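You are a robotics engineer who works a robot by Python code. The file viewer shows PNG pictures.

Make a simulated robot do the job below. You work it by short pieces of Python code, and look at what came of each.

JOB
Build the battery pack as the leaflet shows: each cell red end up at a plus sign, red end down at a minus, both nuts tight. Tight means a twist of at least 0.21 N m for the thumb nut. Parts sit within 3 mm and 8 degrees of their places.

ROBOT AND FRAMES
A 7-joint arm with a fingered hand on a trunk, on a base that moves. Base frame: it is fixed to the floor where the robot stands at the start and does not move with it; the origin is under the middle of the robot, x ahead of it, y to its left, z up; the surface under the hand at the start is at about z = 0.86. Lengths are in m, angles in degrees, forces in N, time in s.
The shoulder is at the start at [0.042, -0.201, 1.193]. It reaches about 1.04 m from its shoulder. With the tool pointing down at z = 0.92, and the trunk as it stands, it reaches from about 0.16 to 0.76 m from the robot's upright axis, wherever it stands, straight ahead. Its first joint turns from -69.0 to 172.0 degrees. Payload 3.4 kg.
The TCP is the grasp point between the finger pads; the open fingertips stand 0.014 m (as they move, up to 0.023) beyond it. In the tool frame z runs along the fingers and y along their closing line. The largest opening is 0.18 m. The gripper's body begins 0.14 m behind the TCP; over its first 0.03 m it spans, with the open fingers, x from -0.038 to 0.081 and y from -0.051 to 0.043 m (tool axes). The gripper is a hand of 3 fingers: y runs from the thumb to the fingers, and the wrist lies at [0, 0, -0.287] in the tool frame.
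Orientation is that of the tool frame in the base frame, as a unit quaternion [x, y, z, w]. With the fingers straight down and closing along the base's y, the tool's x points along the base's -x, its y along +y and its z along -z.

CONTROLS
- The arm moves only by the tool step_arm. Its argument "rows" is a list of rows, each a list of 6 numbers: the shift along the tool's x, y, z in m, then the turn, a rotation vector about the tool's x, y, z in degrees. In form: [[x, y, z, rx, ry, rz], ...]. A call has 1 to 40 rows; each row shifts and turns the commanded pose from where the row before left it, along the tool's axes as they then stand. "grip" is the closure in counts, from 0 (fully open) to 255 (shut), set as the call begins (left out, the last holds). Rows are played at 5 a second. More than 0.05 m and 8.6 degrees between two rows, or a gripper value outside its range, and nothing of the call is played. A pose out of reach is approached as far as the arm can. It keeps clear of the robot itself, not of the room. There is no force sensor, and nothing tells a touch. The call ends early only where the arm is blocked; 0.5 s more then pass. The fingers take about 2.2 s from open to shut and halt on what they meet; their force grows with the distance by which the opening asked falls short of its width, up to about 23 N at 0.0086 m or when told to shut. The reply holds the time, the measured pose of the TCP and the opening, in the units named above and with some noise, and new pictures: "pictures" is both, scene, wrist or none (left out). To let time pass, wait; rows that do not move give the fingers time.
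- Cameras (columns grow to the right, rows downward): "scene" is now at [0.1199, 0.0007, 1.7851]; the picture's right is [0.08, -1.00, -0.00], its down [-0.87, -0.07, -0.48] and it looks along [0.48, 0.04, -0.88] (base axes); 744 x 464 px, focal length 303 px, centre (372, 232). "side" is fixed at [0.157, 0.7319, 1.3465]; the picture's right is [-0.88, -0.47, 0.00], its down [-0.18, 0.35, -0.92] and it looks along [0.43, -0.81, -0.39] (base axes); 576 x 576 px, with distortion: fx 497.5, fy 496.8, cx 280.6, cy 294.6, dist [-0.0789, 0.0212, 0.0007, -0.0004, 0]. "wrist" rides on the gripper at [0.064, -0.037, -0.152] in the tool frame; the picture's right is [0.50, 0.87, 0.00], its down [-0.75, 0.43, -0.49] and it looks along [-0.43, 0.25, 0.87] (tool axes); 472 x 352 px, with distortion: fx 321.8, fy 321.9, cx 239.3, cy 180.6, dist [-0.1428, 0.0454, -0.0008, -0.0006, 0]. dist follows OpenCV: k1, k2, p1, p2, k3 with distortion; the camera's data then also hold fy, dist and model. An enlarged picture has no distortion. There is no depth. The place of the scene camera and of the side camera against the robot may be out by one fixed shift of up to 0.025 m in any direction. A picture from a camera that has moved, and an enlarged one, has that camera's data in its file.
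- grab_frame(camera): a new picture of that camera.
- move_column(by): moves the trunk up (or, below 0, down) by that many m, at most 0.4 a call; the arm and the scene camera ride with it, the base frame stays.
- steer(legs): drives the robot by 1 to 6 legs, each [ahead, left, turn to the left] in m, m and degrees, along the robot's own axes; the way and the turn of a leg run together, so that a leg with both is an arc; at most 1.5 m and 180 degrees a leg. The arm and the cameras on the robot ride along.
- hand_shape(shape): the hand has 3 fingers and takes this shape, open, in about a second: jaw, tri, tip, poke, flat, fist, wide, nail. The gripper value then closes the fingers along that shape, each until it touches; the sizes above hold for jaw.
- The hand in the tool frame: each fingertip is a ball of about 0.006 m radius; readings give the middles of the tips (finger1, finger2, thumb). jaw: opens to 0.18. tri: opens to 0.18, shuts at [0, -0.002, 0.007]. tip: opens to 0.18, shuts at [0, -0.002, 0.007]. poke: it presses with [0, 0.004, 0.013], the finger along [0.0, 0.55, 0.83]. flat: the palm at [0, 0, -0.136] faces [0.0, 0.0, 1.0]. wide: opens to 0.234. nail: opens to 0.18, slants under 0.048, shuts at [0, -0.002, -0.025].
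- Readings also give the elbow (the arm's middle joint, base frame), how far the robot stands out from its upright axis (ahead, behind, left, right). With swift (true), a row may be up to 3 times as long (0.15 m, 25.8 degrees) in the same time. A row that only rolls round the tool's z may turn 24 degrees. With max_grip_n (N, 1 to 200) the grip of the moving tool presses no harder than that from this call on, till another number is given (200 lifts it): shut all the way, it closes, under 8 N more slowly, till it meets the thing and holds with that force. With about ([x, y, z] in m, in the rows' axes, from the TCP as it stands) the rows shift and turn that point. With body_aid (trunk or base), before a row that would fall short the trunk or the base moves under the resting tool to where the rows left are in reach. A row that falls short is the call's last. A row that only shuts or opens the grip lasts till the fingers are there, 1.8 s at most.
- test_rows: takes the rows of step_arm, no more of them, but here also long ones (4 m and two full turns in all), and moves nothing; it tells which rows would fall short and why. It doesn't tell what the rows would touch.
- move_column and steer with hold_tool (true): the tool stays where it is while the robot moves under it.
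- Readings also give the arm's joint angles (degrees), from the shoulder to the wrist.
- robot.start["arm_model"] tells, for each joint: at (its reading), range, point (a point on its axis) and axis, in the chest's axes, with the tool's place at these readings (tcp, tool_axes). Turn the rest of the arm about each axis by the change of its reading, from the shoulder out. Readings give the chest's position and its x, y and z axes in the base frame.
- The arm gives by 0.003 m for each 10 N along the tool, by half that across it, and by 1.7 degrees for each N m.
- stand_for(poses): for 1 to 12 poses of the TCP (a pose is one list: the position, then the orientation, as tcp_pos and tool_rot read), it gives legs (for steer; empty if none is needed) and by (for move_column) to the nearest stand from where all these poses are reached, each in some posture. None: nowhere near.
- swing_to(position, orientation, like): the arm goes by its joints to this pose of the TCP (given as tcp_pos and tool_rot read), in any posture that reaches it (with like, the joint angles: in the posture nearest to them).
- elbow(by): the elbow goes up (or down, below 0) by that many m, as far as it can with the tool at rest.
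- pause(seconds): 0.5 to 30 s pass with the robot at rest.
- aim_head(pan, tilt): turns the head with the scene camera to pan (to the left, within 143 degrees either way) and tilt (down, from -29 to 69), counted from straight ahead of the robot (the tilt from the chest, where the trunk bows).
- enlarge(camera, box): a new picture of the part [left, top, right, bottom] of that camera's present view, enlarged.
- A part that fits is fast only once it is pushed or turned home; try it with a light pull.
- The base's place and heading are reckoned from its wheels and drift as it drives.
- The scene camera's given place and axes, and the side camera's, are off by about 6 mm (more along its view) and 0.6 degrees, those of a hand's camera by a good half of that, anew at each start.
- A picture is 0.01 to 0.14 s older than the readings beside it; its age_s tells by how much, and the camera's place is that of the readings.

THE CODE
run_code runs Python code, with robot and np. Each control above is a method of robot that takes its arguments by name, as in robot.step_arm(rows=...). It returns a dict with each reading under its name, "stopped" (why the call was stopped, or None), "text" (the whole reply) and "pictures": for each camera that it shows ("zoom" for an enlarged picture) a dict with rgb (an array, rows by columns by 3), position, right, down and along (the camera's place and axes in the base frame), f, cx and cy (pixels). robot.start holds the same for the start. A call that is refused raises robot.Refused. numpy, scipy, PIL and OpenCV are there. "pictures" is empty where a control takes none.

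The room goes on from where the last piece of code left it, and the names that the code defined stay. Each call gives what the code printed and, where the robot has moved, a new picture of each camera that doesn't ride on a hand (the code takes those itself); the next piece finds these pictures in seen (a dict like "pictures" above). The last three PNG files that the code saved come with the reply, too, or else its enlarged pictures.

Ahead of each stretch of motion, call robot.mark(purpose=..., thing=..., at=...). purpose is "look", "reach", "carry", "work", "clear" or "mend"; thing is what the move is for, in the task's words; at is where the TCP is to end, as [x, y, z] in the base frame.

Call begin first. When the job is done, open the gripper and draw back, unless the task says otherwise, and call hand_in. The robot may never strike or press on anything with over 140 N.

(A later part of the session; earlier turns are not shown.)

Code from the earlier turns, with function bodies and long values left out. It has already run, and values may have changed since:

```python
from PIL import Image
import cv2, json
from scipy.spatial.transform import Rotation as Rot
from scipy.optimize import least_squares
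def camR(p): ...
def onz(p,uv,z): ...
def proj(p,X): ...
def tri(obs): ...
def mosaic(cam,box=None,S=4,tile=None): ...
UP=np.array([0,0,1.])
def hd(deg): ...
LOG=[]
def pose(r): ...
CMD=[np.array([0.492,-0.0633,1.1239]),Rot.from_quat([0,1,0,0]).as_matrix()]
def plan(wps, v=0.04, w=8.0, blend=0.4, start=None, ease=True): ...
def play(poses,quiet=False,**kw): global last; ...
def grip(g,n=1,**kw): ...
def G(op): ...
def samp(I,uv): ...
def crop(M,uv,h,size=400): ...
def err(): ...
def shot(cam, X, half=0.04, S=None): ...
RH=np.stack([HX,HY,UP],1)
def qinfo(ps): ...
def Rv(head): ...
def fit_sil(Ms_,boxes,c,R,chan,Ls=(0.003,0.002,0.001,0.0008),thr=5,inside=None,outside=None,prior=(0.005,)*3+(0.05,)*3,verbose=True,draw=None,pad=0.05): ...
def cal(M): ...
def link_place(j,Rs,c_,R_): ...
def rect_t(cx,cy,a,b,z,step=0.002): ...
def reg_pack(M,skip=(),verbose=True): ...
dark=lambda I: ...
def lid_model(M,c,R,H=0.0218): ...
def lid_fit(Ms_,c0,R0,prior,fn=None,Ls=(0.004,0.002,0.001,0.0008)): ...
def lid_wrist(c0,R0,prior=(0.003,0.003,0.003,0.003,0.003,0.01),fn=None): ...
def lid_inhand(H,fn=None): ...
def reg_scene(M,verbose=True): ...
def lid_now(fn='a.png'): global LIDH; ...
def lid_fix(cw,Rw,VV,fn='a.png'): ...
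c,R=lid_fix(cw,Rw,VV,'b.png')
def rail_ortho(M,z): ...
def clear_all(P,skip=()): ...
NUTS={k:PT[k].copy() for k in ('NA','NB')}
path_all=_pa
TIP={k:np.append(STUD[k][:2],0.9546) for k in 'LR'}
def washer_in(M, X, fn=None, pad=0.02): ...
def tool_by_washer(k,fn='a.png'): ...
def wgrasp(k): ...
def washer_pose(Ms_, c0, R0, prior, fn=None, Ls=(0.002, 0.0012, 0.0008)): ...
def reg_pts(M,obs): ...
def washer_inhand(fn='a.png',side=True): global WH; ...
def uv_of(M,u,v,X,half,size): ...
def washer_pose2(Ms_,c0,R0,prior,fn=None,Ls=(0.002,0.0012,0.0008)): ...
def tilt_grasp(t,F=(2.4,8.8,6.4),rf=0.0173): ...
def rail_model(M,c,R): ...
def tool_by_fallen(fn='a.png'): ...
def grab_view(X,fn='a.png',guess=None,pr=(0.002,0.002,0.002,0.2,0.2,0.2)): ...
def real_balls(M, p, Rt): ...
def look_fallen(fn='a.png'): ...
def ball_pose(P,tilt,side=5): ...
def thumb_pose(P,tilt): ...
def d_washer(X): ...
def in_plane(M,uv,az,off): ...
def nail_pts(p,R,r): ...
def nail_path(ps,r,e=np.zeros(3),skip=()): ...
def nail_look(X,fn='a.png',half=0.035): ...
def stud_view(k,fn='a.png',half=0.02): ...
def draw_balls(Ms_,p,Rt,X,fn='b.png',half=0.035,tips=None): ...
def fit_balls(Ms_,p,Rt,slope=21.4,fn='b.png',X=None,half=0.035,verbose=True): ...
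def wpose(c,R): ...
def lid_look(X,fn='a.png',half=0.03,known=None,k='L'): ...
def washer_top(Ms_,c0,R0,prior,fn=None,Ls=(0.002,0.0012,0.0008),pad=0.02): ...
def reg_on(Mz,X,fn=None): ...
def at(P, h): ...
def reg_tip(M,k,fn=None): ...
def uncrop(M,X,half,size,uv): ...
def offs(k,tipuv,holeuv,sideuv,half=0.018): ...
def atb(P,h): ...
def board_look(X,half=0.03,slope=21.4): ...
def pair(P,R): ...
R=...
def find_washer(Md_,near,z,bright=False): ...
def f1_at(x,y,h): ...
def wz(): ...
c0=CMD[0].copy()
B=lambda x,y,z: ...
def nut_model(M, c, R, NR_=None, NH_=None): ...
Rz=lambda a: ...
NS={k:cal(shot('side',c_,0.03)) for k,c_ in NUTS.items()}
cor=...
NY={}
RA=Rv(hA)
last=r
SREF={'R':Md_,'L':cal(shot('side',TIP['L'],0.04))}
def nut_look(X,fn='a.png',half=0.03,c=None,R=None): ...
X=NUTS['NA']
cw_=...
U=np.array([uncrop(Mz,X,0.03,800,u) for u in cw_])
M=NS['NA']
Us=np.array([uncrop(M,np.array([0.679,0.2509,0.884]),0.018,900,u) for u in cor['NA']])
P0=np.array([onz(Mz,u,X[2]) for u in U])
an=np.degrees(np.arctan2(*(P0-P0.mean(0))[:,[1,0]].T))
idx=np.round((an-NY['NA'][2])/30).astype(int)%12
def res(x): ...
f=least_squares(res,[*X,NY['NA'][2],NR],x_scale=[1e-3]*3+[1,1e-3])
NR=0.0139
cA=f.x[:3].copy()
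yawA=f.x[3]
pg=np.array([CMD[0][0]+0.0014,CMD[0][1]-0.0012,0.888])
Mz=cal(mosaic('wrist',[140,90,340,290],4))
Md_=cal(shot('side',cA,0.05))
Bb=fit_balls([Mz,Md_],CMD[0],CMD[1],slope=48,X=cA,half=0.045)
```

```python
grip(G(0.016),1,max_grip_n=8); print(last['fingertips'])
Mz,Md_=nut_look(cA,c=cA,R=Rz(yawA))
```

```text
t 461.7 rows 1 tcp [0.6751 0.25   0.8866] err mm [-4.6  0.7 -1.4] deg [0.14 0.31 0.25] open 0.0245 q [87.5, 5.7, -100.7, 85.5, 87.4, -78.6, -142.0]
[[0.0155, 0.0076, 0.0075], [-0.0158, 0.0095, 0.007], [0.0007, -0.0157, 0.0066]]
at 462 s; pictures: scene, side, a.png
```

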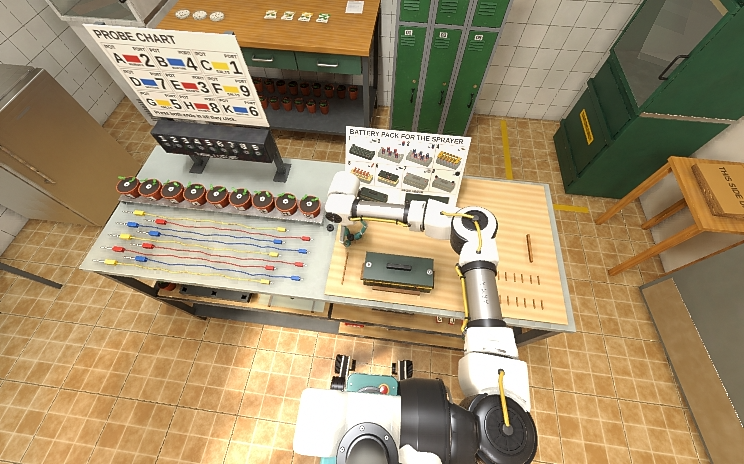

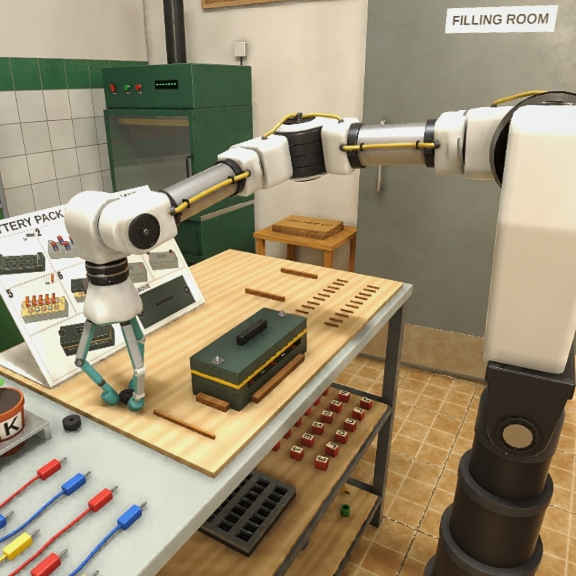

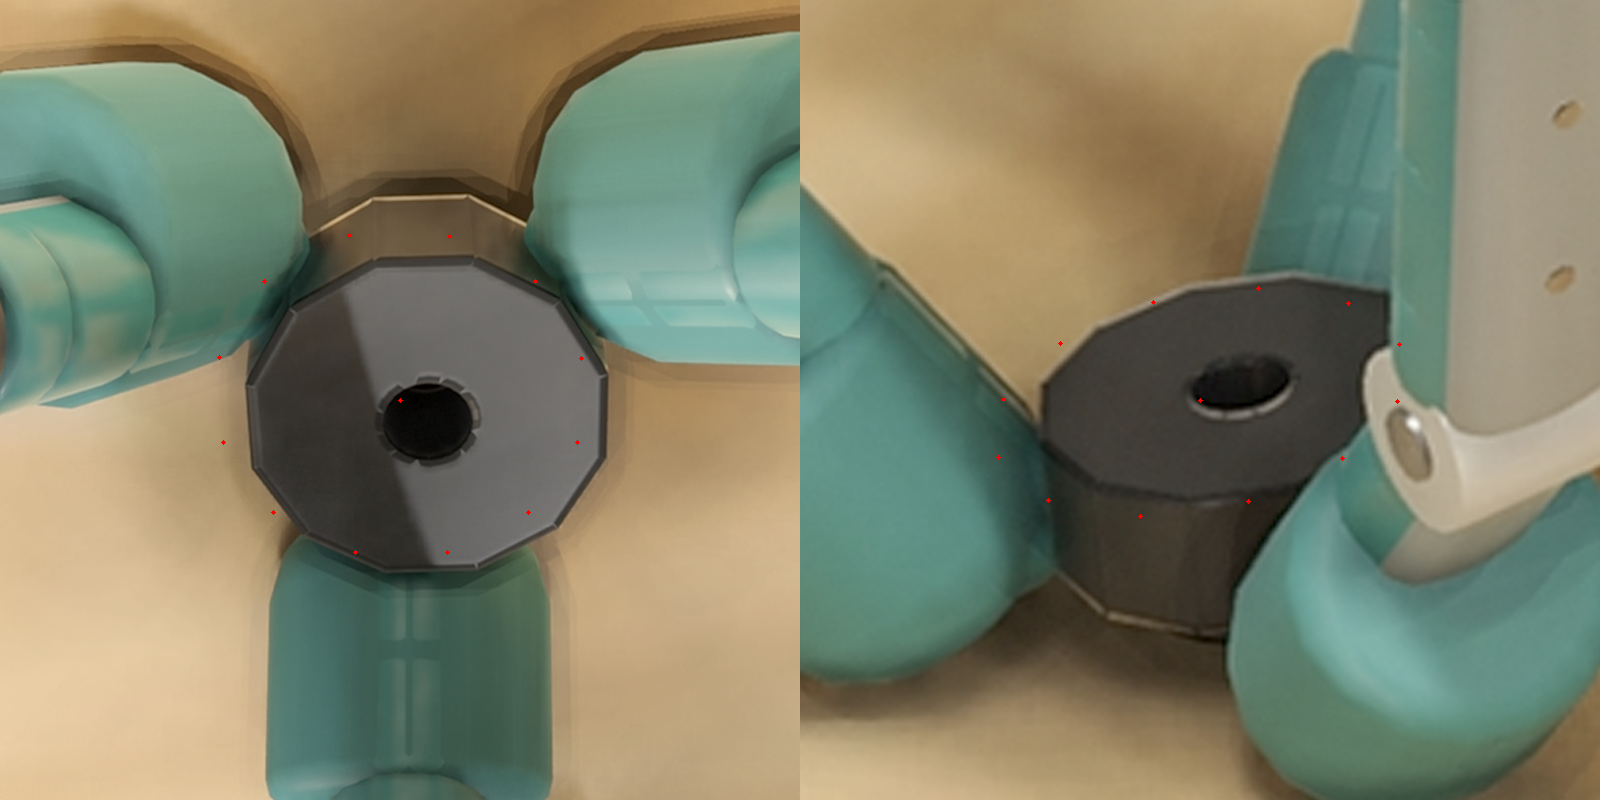

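```python
def nut_edges(M,c,R):
    cam=R.T@(M['position']-c); P=[];N=[];T=[]
    V=np.array([hd(30*k)*NR for k in range(12)]); fn=np.array([hd(30*k+15) for k in range(12)]); vis=((cam-V)*fn).sum(1)>0
    for k in range(12):
        A,B_=V[k],V[(k+1)%12]; t=(B_-A)/np.linalg.norm(B_-A)
        for s in (0.2,0.4,0.6,0.8):
            if not vis[k] or M['cam']=='wrist': P.append(A+(B_-A)*s-[0,0,0.0003]); T.append(t); N.append(fn[k])
    th=np.linspace(0,2*np.pi,24,endpoint=False)
    for a in th:
        e=np.array([np.cos(a),np.sin(a),0]); P.append(e*0.0033-[0,0,0.0004]); N.append(e); T.append(np.cross(UP,e))
    return np.array(P),np.array(N),np.array(T)
def nut_fit(Ms_,c,R,prior=(0.003,0.003,0.003,0.02,0.02,0.1),Ls=(0.002,0.001,0.0006),fn='b.png',verbose=True):
    return fit_sil(Ms_,nut_edges,c,R,lambda I:255*(np.maximum(I,0)/255)**0.6,Ls=Ls,thr=2,prior=prior,draw=fn,pad=0.02,verbose=verbose)
c0=tri([Mz,Md_],[uncrop(Mz,cA,0.03,800,(428,420)),uncrop(Md_,cA,0.03,800,(441,384))]); print(c0)
c0=c0[0] if isinstance(c0,tuple) else c0
c,R=nut_fit([Mz,Md_],c0,Rz(yawA+1.5)); print(c,(c-cA)*1000,Rot.from_matrix(R).as_euler('xyz',degrees=True),'vs CMD',CMD[1].T@(c-CMD[0])*1000)
def in_cam(M,c,R): return camR(M).T@(c-M['position']),camR(M).T@R
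print(in_cam(Mz,c,R)[0]*1000)
```

```text
Traceback (most recent call last):
  File "code255", line 14, in <module>
    c0=tri([Mz,Md_],[uncrop(Mz,cA,0.03,800,(428,420)),uncrop(Md_,cA,0.03,800,(441,384))]); print(c0)
TypeError: tri() takes 1 positional argument but 2 were given
at 462 s; pictures: none, as the robot has not moved
```

```python
def tri2(Ms_,Us,X0):
    f=least_squares(lambda x:np.concatenate([(proj(M,x)[0]-u)/M['f']*np.linalg.norm(X0-M['position']) for M,u in zip(Ms_,Us)])*1000,X0,x_scale=1e-3); return f.x
c0=tri2([Mz,Md_],[uncrop(Mz,cA,0.03,800,(428,420)),uncrop(Md_,cA,0.03,800,(441,384))],cA); print(c0)
c,R=nut_fit([Mz,Md_],c0,Rz(yawA+1.5)); print(c,(c-cA)*1000,Rot.from_matrix(R).as_euler('xyz',degrees=True),'vs CMD',CMD[1].T@(c-CMD[0])*1000)
def in_cam(M,c,R): return camR(M).T@(c-M['position']),camR(M).T@R
print(in_cam(Mz,c,R)[0]*1000, Mz['tool_in_cam'][1].T@(in_cam(Mz,c,R)[0]-Mz['tool_in_cam'][0])*1000)
```

```text
[0.6782 0.2488 0.8898]
   sil ['wrist', 'side'] [52, 42] med 0.28 sd [0.08 0.08 0.1 ] [0.62 0.58 1.76]
[0.6783 0.249  0.89  ] [-1.8748 -1.5986  1.0226] [ 0.2468 -0.6971 58.3279] vs CMD [-0.7846  1.2598 -1.9826]
[ -0.3607  -3.1317 164.0898] [-0.1574  2.0858 -3.5495]
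at 462 s; pictures: b.png
```

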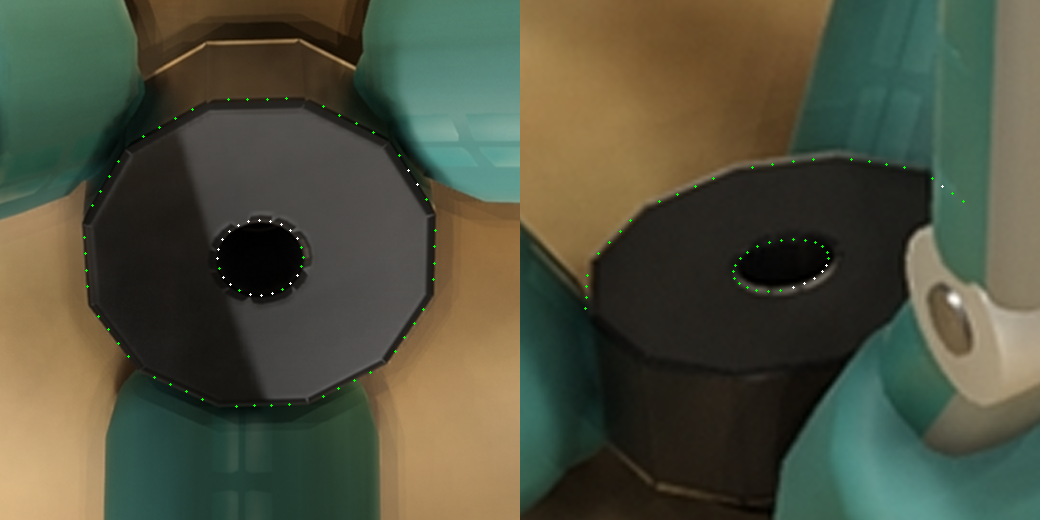

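```python
NT=0.0157
cN,RN=c.copy(),R.copy(); INH=CMD[1].T@(cN-CMD[0]); CAM0=in_cam(Mz,c,R)
R57=Rv(57.05); ctop=TIP['L']+[0,0,NT+0.004]
pf=ctop-R57@INH
ps=plan([(CMD[0]+[0,0,0.04],RA,0.012),(np.array([0.625,0.215,1.0]),Rv(50)),(pf+[0.004,0.003,0.025],R57),(pf,R57,0.009)],v=0.025,blend=0.45)
ex=np.array([np.append(INH+[0,0,0.008],0.014)])
print(qinfo(ps),path_all(ps,0.02,extra=ex,skip=('nutNA',)))
robot.mark(purpose='carry',thing='thumb nut',at=pf.tolist())
play(ps); NUTS.pop('NA')
Mz,Md_=nut_look(TIP['L']+[0,0,0.01],c=ctop,R=R57@RA.T@RN)
```

```text
{'rows': 15, 'elbow': np.float64(121.0), 'q6': np.float64(-85.0), 'q7': np.float64(-140.0), 'ikerr': np.float64(0.0)} {'pack': 6.7, 'stud': -2.4, 'board': -2.5}
t 465.2 rows 15 tcp [0.5492 0.1722 0.9738] err mm [-2.5 -1.5  1.5] deg [0.28 0.15 0.07] open 0.0243 q [95.5, 22.8, -97.4, 121.4, 90.5, -82.9, -138.9]
at 465 s; pictures: scene, side, a.png
```

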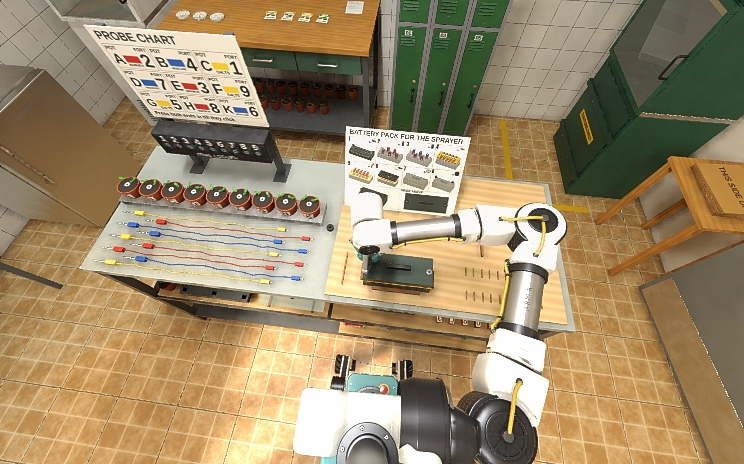

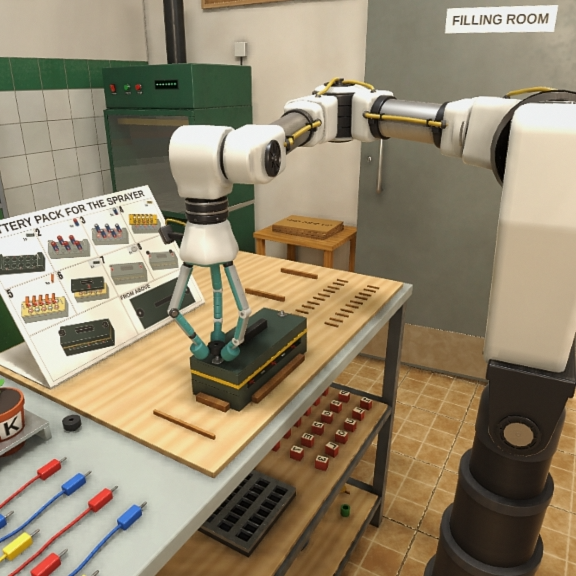

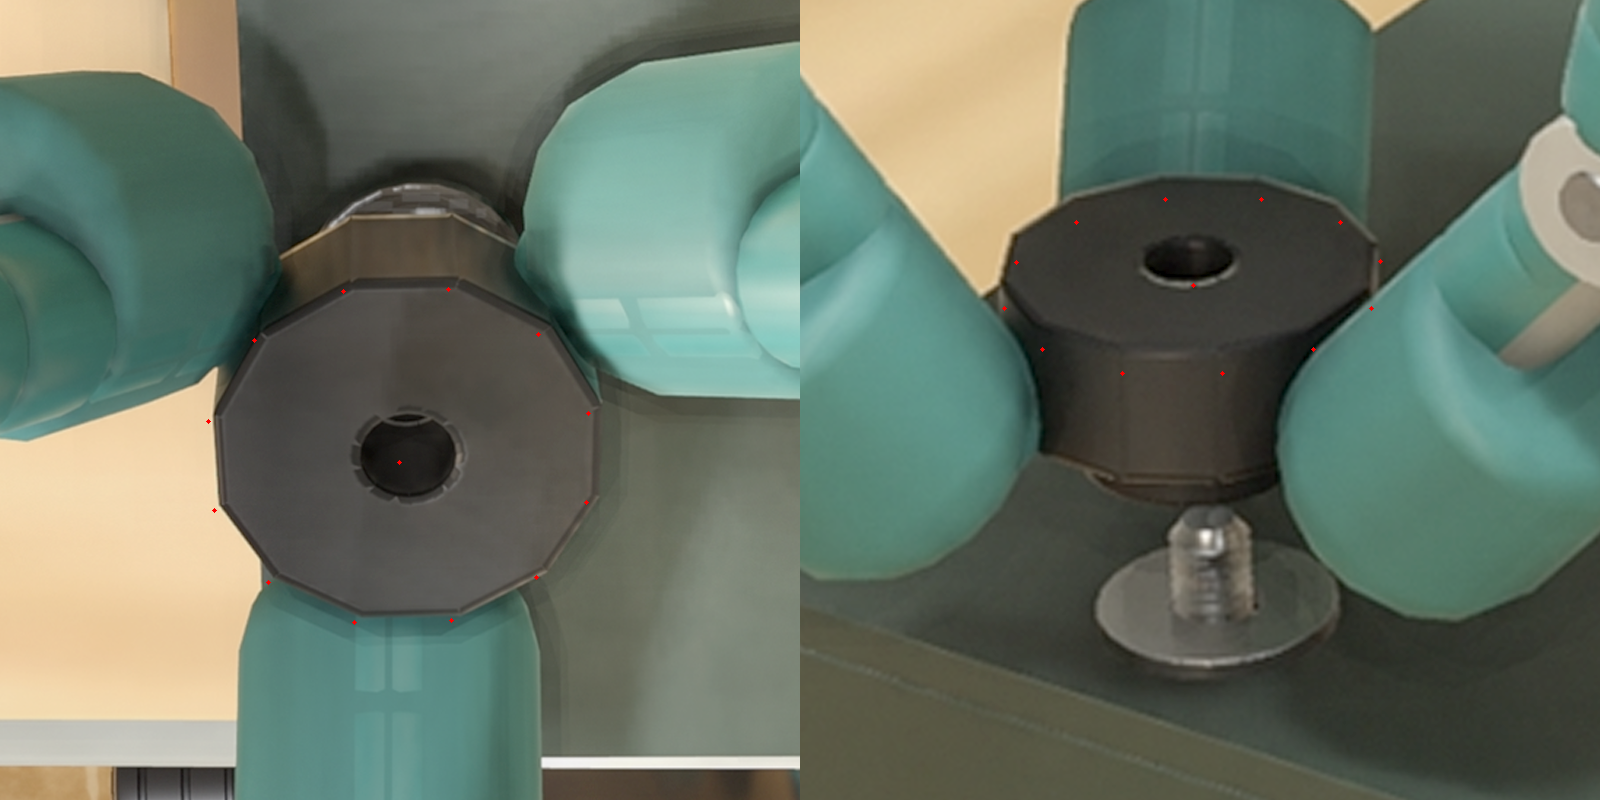

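```python
def wash_edges(M,c,R):
    th=np.linspace(0,2*np.pi,120,endpoint=False); e=np.stack([np.cos(th),np.sin(th),0*th],1); t=np.stack([-np.sin(th),np.cos(th),0*th],1); return 0.0089*e,e,t
WZ=0.9469; WP={}
for k in 'LR':
    c,R=fit_sil([SREF[k]],wash_edges,np.append(TIP[k][:2],WZ),RH,lambda I:I,Ls=(0.0012,0.0008,0.0005),thr=2,prior=(0.002,0.002,0.00002,0.002,0.002,0.002),draw='c.png',pad=0.015); WP[k]=c; print(k,(c-TIP[k])*1000,'tip',reg_tip(SREF[k],k)*1000)
X=TIP['L']+[0,0,0.01]
ims=[]
for M in (Mz,Md_):
    Y=WP['L']; im,A,_=crop(M,proj(M,Y)[0],0.014*M['f']/np.linalg.norm(Y-M['position']),800); im=(255*(im/255.)**0.7).astype(np.uint8)
    for q in proj(M,Y+wash_edges(M,0,0)[0][::3]): u=A@np.append(q,1); cv2.circle(im,(int(round(u[0])),int(round(u[1]))),1,(255,0,0),-1)
    ims.append(im)
Image.fromarray(np.hstack(ims)).save('a.png')
```

```text
sil ['side'] [118] med 0.28 sd [0.08 0.09 0.02] [0.11 0.11 0.11]
   sil ['side'] [35] med 0.18 sd [0.14 0.16 0.05] [0.29 0.29 0.29]
L [ 0.2757 -0.9683 -7.6995] tip [-0.0321  0.0963 -0.    ]
   sil ['side'] [120] med 0.31 sd [0.08 0.11 0.02] [0.11 0.11 0.11]
   sil ['side'] [36] med 0.14 sd [0.14 0.19 0.05] [0.29 0.29 0.29]
R [-0.154   0.4899 -7.6999] tip [ 0.1277 -0.6851  0.0004]
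at 465 s; pictures: c.png, a.png
```

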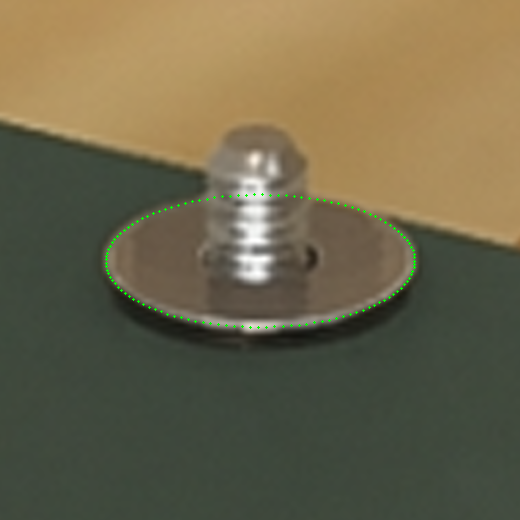

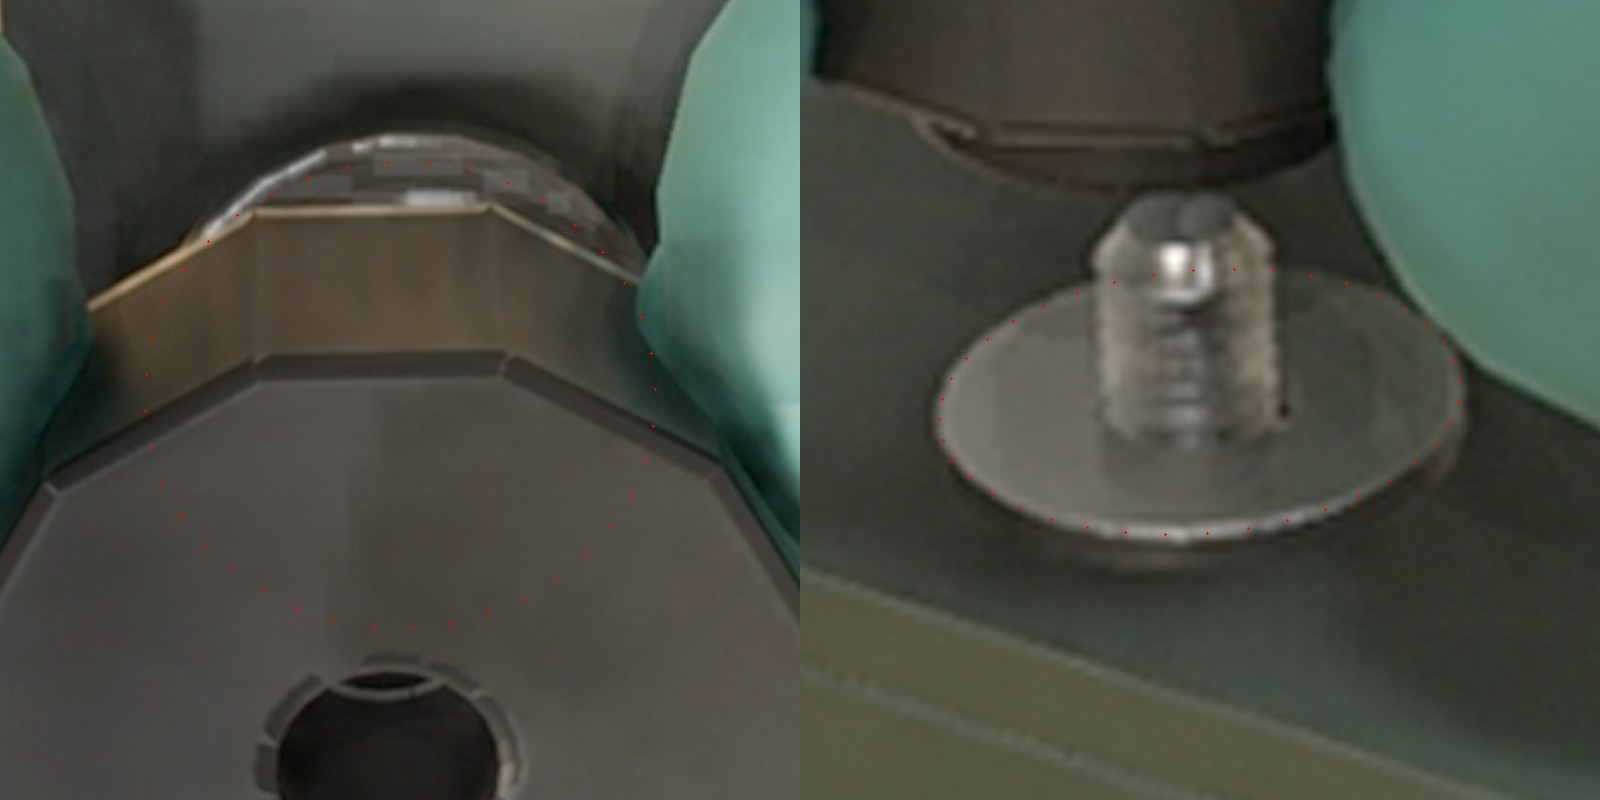

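```python
def on_side_ray(P,k):
    # the point on the side camera's ray through P that is nearest to the stud axis
    o=SREF[k]['position']; d=P-o; t=((TIP[k]-o)[:2]@d[:2])/(d[:2]@d[:2]); return o+t*d
WQ={k:on_side_ray(WP[k],k) for k in 'LR'}; print({k:np.round((WQ[k]-TIP[k])*1000,2) for k in WQ})
Y=WP['L']
pts=[(210,237),(250,197),(325,160),(400,146),(470,150),(540,177),(600,222),(632,258)]
P=np.array([onz(Mz,uncrop(Mz,Y,0.014,800,u),WQ['L'][2]) for u in pts])
f=least_squares(lambda x:np.linalg.norm(P[:,:2]-x,axis=1)-0.0089,Y[:2],x_scale=1e-3); sh=np.append(WQ['L'][:2]-f.x,0); print('wrist shift',sh*1000,np.round(f.fun*1000,2))
M2=dict(Mz); M2['position']=Mz['position']+sh
c0=tri2([M2,Md_],[uncrop(Mz,X,0.03,800,(408,453)),uncrop(Md_,X,0.03,800,(390,259))],ctop)
c,R=nut_fit([M2,Md_],c0,R57@RA.T@RN,prior=(0.003,0.003,0.003,0.03,0.03,0.1))
print('top - tip',(c-TIP['L'])*1000,'bottom - tip',(c-NT*R[:,2]-TIP['L'])*1000,Rot.from_matrix(R).as_euler('xyz',degrees=True),'in cam',in_cam(M2,c,R)[0]*1000,CAM0[0]*1000)
```

```text
{'L': array([-0.28, -0.21, -7.15]), 'R': array([ 0.08,  0.04, -7.94])}
wrist shift [-1.3482  1.219   0.    ] [-0.03  0.04 -0.02 -0.01  0.05 -0.01 -0.04  0.02]
   sil ['wrist', 'side'] [70, 43] med 0.28 sd [0.09 0.08 0.11] [0.67 0.63 2.07]
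top - tip [ 0.1674  0.4842 21.9992] bottom - tip [0.4605 0.9804 6.3097] [-0.5342 -2.0348 74.1472] in cam [ -0.5117  -3.0804 164.7306] [ -0.3607  -3.1317 164.0898]
at 465 s; pictures: b.png
```

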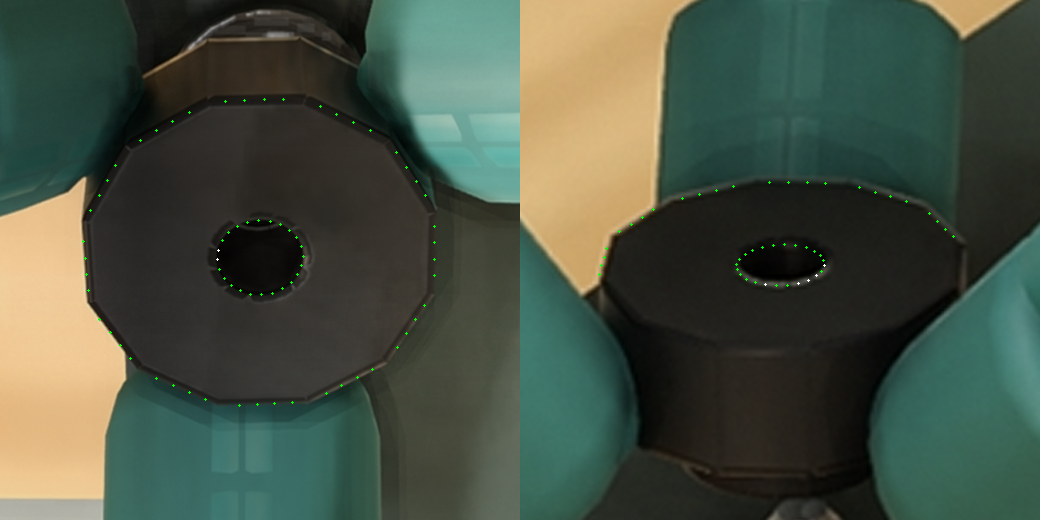

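```python
p2=CMD[0]+np.array([-0.0003,-0.0006,-0.0075])
robot.mark(purpose='carry',thing='thumb nut',at=p2.tolist())
play(plan([(p2,R57)],v=0.0025))
def nut_side(k,fn='a.png',half=0.025,wrist=True,dz=0.006):
    X=TIP[k]+[0,0,dz]; Md_=cal(shot('side',X,0.04)); Mz=cal(mosaic('wrist',[185,120,295,235],6)); ims=[]
    for M in (Mz,Md_):
        im,A,_=crop(M,proj(M,X)[0],half*M['f']/np.linalg.norm(X-M['position']),800); im=(255*(im/255.)**0.6).astype(np.uint8)
        if M is Md_:
            for h in np.arange(0,0.0201,0.002): u=A@np.append(proj(M,TIP[k]+[0,0,h])[0],1); cv2.circle(im,(int(round(u[0])),int(round(u[1]))),1,(255,255,0) if round(h*1000)%10==0 else (255,0,0),-1)
        ims.append(im)
    Image.fromarray(np.hstack(ims)).save(fn); return Mz,Md_
Mz,Md_=nut_side('L')
```

```text
t 466.5 rows 5 tcp [0.5485 0.1716 0.9633] err mm [-2.9 -1.5 -1.5] deg [0.35 0.37 0.07] open 0.0238 q [94.7, 23.0, -98.1, 121.6, 89.4, -82.4, -138.7]
at 466 s; pictures: scene, side, a.png
```

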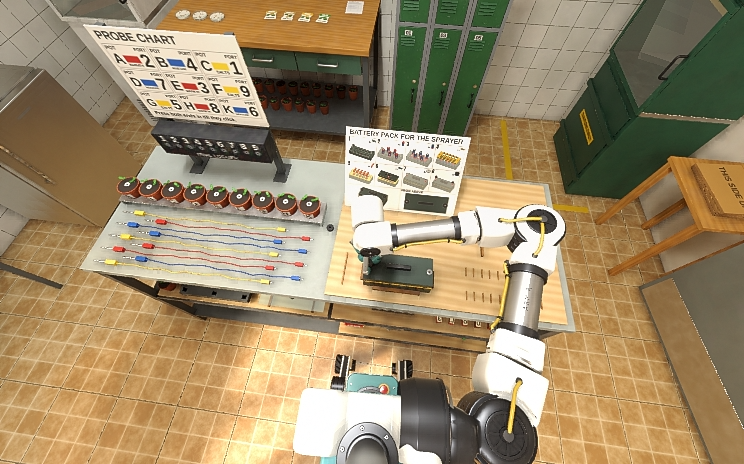

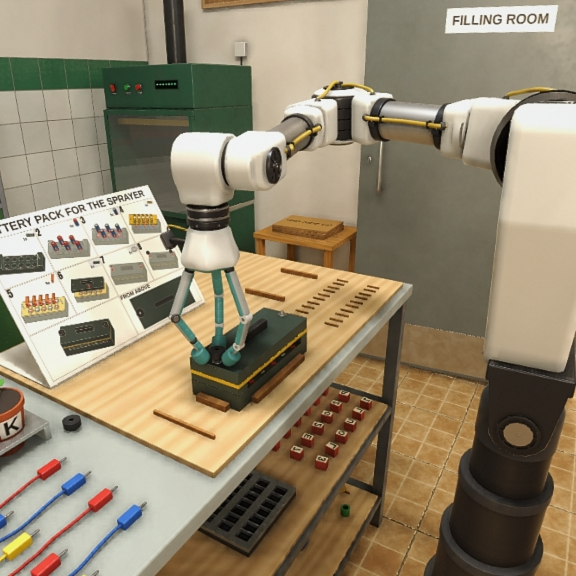

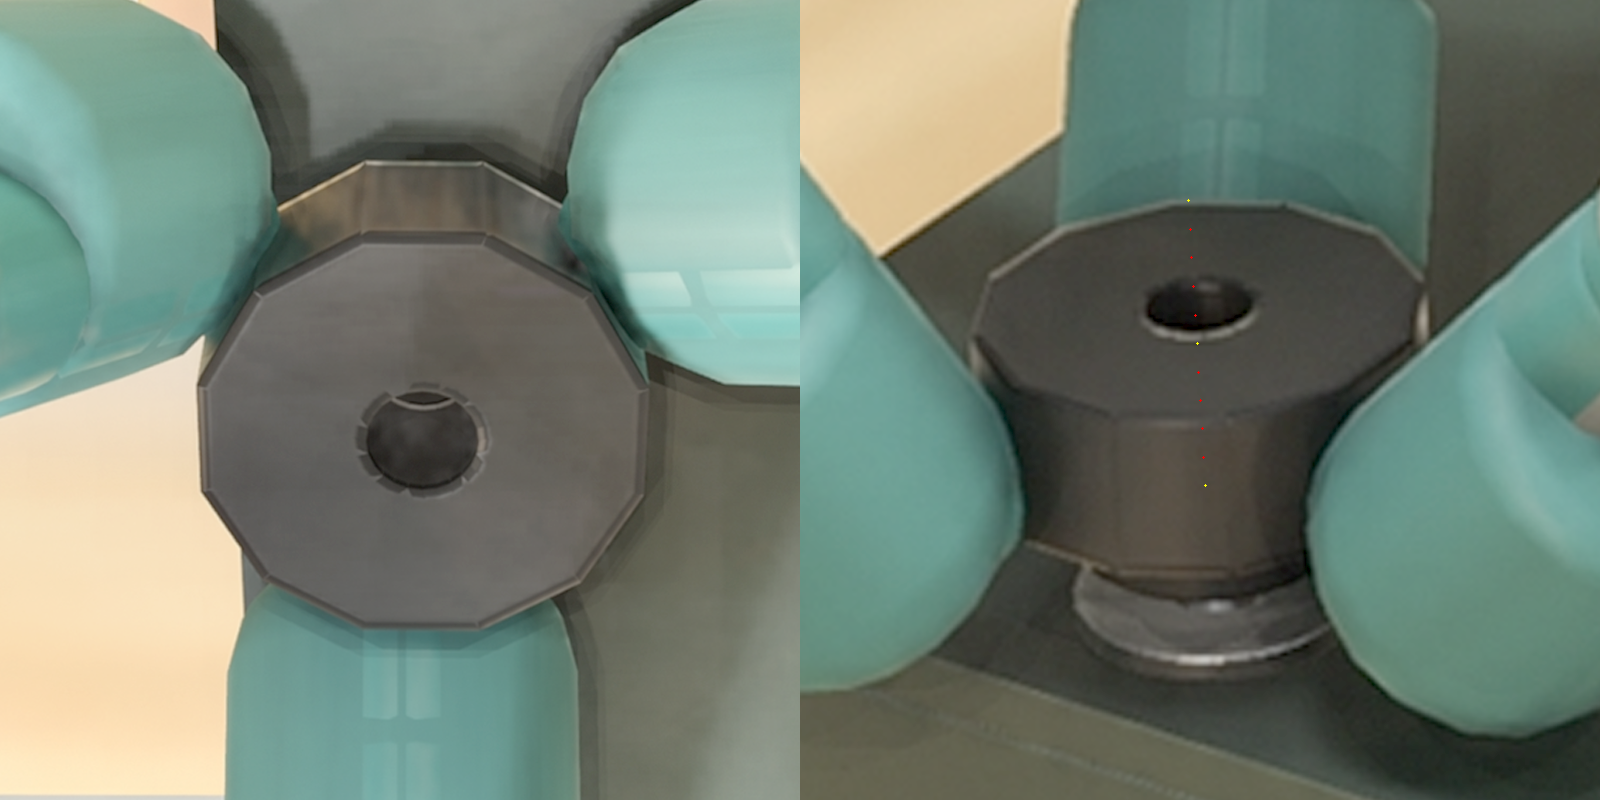

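```python
def nut_sil(M,c,R):
    cam=R.T@(M['position']-c); P=[];N=[];T=[]
    V=np.array([hd(30*k)*NR for k in range(12)]); fn=np.array([hd(30*k+15) for k in range(12)]); vis=((cam-V)*fn).sum(1)>0
    for k in range(12):
        A,B_=V[k],V[(k+1)%12]; t=(B_-A)/np.linalg.norm(B_-A)
        for s in (0.15,0.3,0.45,0.6,0.75,0.85):
            if not vis[k]: P.append(A+(B_-A)*s-[0,0,0.0003]); T.append(t); N.append(fn[k])
    for a in np.linspace(0,2*np.pi,24,endpoint=False):
        e=np.array([np.cos(a),np.sin(a),0]); P.append(e*0.0033-[0,0,0.0004]); N.append(e); T.append(np.cross(UP,e))
    return np.array(P),np.array(N),np.array(T)
def nut_h(k,Md_,h0,yaw,fn='b.png',pxy=0.00015):
    c,R=fit_sil([Md_],nut_sil,TIP[k]+[0,0,h0],Rz(yaw),lambda I:255*(np.maximum(I,0)/255)**0.6,Ls=(0.0015,0.001,0.0006),thr=1.5,prior=(pxy,pxy,0.003,0.01,0.01,0.15),draw=fn,pad=0.02,verbose=False)
    e=Rot.from_matrix(R).as_euler('xyz',degrees=True); print('   nut top - tip',np.round((c-TIP[k])*1000,2),'tilt, yaw mod 30',np.round(e[:2],1),round(e[2]%30,1)); return c[2]-TIP[k][2],e[2]
def nut_in_hand(Mz,fn=None,c_cam=None):
    # pose of the nut's top in the tool frame, from the hand camera alone
    o,Rc=Mz['tool_in_cam']; p=Mz['position']+camR(Mz)@o; Rt=camR(Mz)@Rc; best=None
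    c0=p+Rt@(INW if c_cam is None else c_cam); yaw=np.degrees(np.arctan2(-Rt[1,1],-Rt[0,1]))+15
    I=cv2.GaussianBlur(255*(Mz['rgb'].astype(np.float32)/255)**0.6,(0,0),1.0); gx=np.stack([cv2.Sobel(I[...,i],cv2.CV_32F,1,0) for i in range(3)],-1); gy=np.stack([cv2.Sobel(I[...,i],cv2.CV_32F,0,1) for i in range(3)],-1)
    Gm=np.minimum(np.sqrt((gx**2+gy**2).sum(-1)),90).astype(np.float32); s=np.linspace(0.05,0.95,10)
    def ring(c,yw):
        V=np.array([hd(yw+30*i)*NR for i in range(13)]); return c+(V[:-1,None]*(1-s[:,None])+V[1:,None]*s[:,None]).reshape(-1,3)
    def sc(x,Gs): return -samp(Gs,proj(Mz,ring(c0+x[:3]*1e-3,yaw+x[3]))[None])[0].mean()
    from scipy.optimize import minimize
    G1=cv2.GaussianBlur(Gm,(0,0),4); cand=[]
    for dx in np.arange(-3,3.1,0.5):
        for dy in np.arange(-3,3.1,0.5):
            for dyaw in (-10,0,10): x=np.array([dx,dy,0,dyaw]); cand.append((sc(x,G1),x))
    cand.sort(key=lambda t:t[0]); out=[]
    for _,x in cand[:5]:
        for dyaw in (-10,0,10):
            x0=x.copy(); x0[3]=dyaw
            r=minimize(lambda v:sc(np.array([v[0],v[1],0,v[2]]),Gm),x0[[0,1,3]],method='Nelder-Mead',options=dict(xatol=0.02,fatol=0.02,initial_simplex=x0[[0,1,3]]+np.vstack([np.zeros(3),np.diag([0.3,0.3,3])]))); out.append((r.fun,r.x))
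    v=min(out,key=lambda t:t[0])[1]; c=c0+np.array([v[0],v[1],0])*1e-3; loc=Rt.T@(c-p); rel=(v[2]+15)%30-15
    print('   nut in tool (mm)',np.round(loc*1000,2),'flats turned against the fingers (deg, + = anticlockwise)',round(rel,1))
    if fn:
        im,A,_=crop(Mz,proj(Mz,c)[0],0.02*Mz['f']/np.linalg.norm(c-Mz['position']),700); im=(255*(im/255.)**0.6).astype(np.uint8)
        for q in proj(Mz,ring(c,yaw+v[2])[::2]): u=A@np.append(q,1); cv2.circle(im,(int(round(u[0])),int(round(u[1]))),1,(255,0,0),-1)
        Image.fromarray(im).save(fn)
    return loc,rel
INW=np.array([-0.0002,0.0021,-0.0035])
h,yw=nut_h('L',Md_,0.0126,74); loc,rel=nut_in_hand(Mz,'c.png')
```

```text
nut top - tip [-0.06 -0.05 12.5 ] tilt, yaw mod 30 [ 0.3 -0.1] 13.3
   nut in tool (mm) [-0.04  0.82 -3.5 ] flats turned against the fingers (deg, + = anticlockwise) 0.3
at 466 s; pictures: b.png, c.png
```

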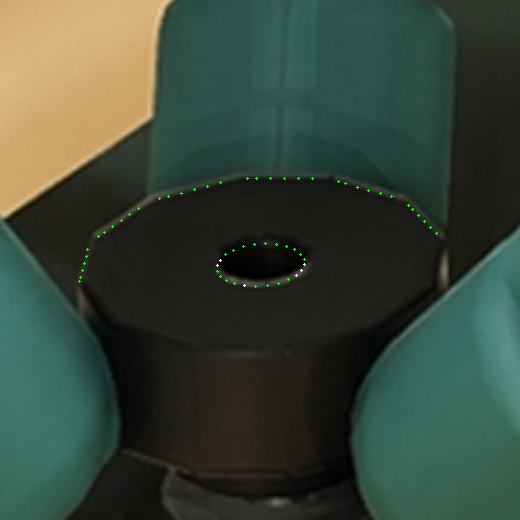

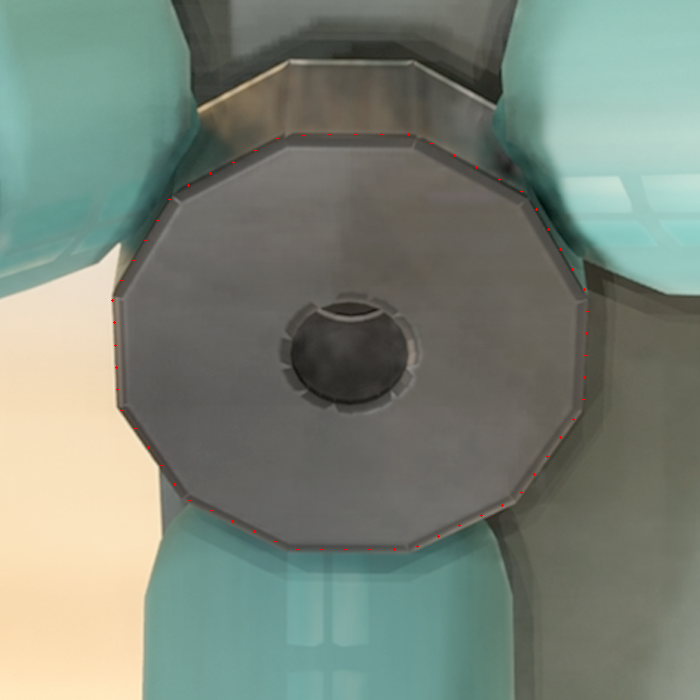

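```python
def roll(total,dz=0.0,ab=(0,0),w=23.0,quiet=False,**kw):
    global last
    n=int(np.ceil(abs(total)/w+(1 if abs(total)>60 else 0))); st=np.ones(n)
    if abs(total)>60: st[0]=st[-1]=0.5
    st/=st.sum(); rows=[[0,0,float(dz*s),0,0,float(total*s)] for s in st]; ab3=np.array([ab[0],ab[1],0.0])
    if np.any(ab3): kw['about']=ab3.tolist()
    last=robot.step_arm(rows=rows,**kw); LOG.append(last)
    if last['stopped']: print('STOPPED',last['text']); CMD[0],CMD[1]=pose(last); raise RuntimeError('stopped')
    A=CMD[0]+CMD[1]@(ab3+[0,0,dz]); CMD[1]=CMD[1]@Rz(total); CMD[0]=A-CMD[1]@ab3
    p,R=pose(last)
    if not quiet: print('t',last['time'],'rows',n,'err mm',np.round((p-CMD[0])*1000,1),'deg',np.round(np.degrees(Rot.from_matrix(R@CMD[1].T).as_rotvec()),2),'open',last['opening'],'q',last['joint angles'])
def head(): return np.degrees(np.arctan2(-CMD[1][1,1],-CMD[1][0,1]))%360
robot.mark(purpose='work',thing='thumb nut',at=CMD[0].tolist())
try: roll(300,dz=0.0008,ab=(0,0.0008),w=21)
except robot.Refused as e: print('refused',e)
print(head()); Mz,Md_=nut_side('L')
```

```text
t 470.1 rows 16 err mm [-3.2  0.1 -0.7] deg [0.45 0.11 0.13] open 0.025 q [94.1, 23.1, -97.6, 121.9, 88.8, -82.9, 161.5]
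117.05
at 470 s; pictures: scene, side, a.png
```

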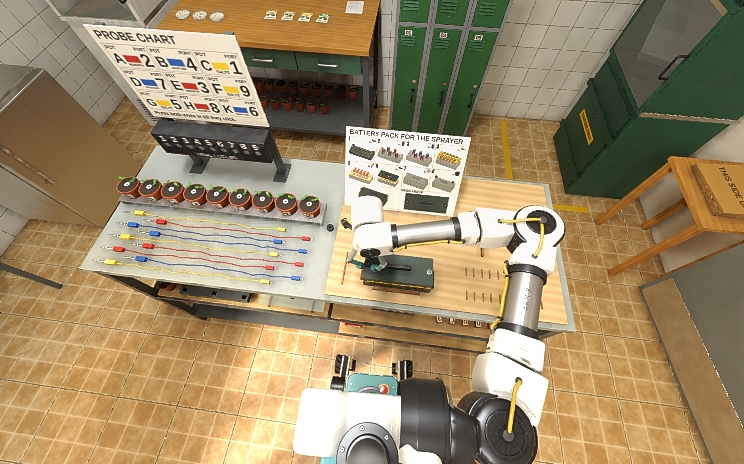

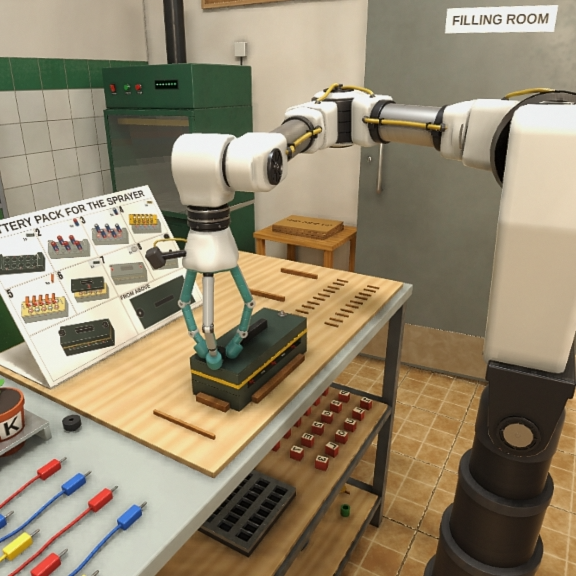

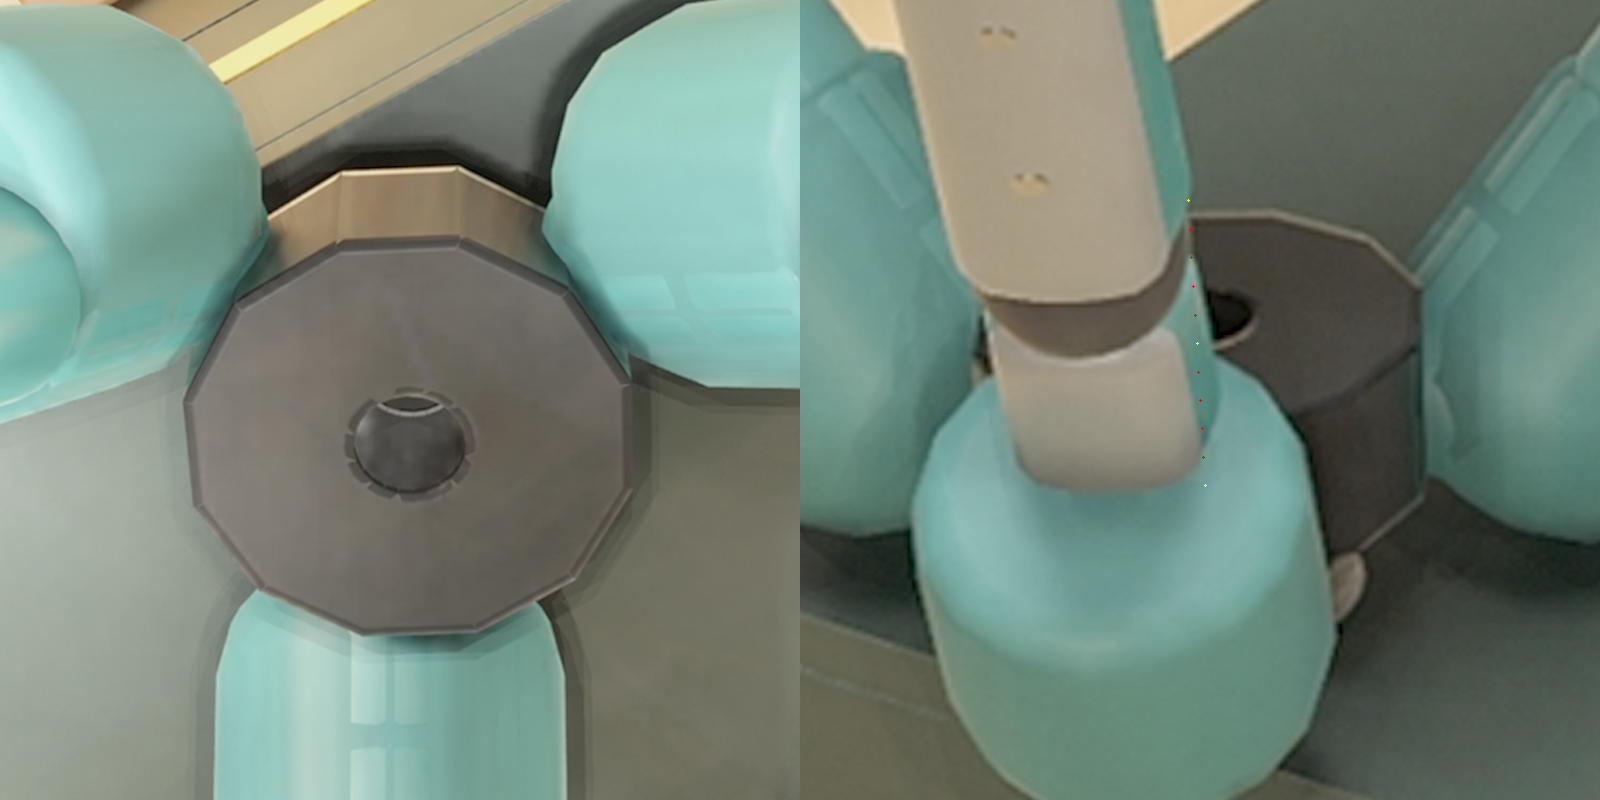

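```python
loc,rel=nut_in_hand(Mz)
grip(G(0.037),1,quiet=True)
roll(-328,ab=(0,0.0008)); print(head(),last['fingertips'])
Mz,Md_=nut_side('L'); h,yw=nut_h('L',Md_,0.0118,74); loc,rel=nut_in_hand(Mz,'c.png')
```

```text
nut in tool (mm) [-0.03  0.94 -3.49] flats turned against the fingers (deg, + = anticlockwise) 3.6
t 475.4 rows 16 err mm [-2.9  0.3  0.8] deg [0.12 0.22 0.25] open 0.0377 q [94.5, 22.7, -98.2, 121.3, 89.2, -82.4, -166.9]
85.04999999999998 [[0.0208, 0.0123, 0.0062], [-0.0208, 0.0118, 0.0069], [-0.0014, -0.0244, 0.0068]]
   nut top - tip [-0.05 -0.04 11.65] tilt, yaw mod 30 [ 0.3 -0.2] 14.3
   nut in tool (mm) [ 0.17  0.28 -3.5 ] flats turned against the fingers (deg, + = anticlockwise) 4.5
at 475 s; pictures: scene, side, a.png, b.png, c.png
```

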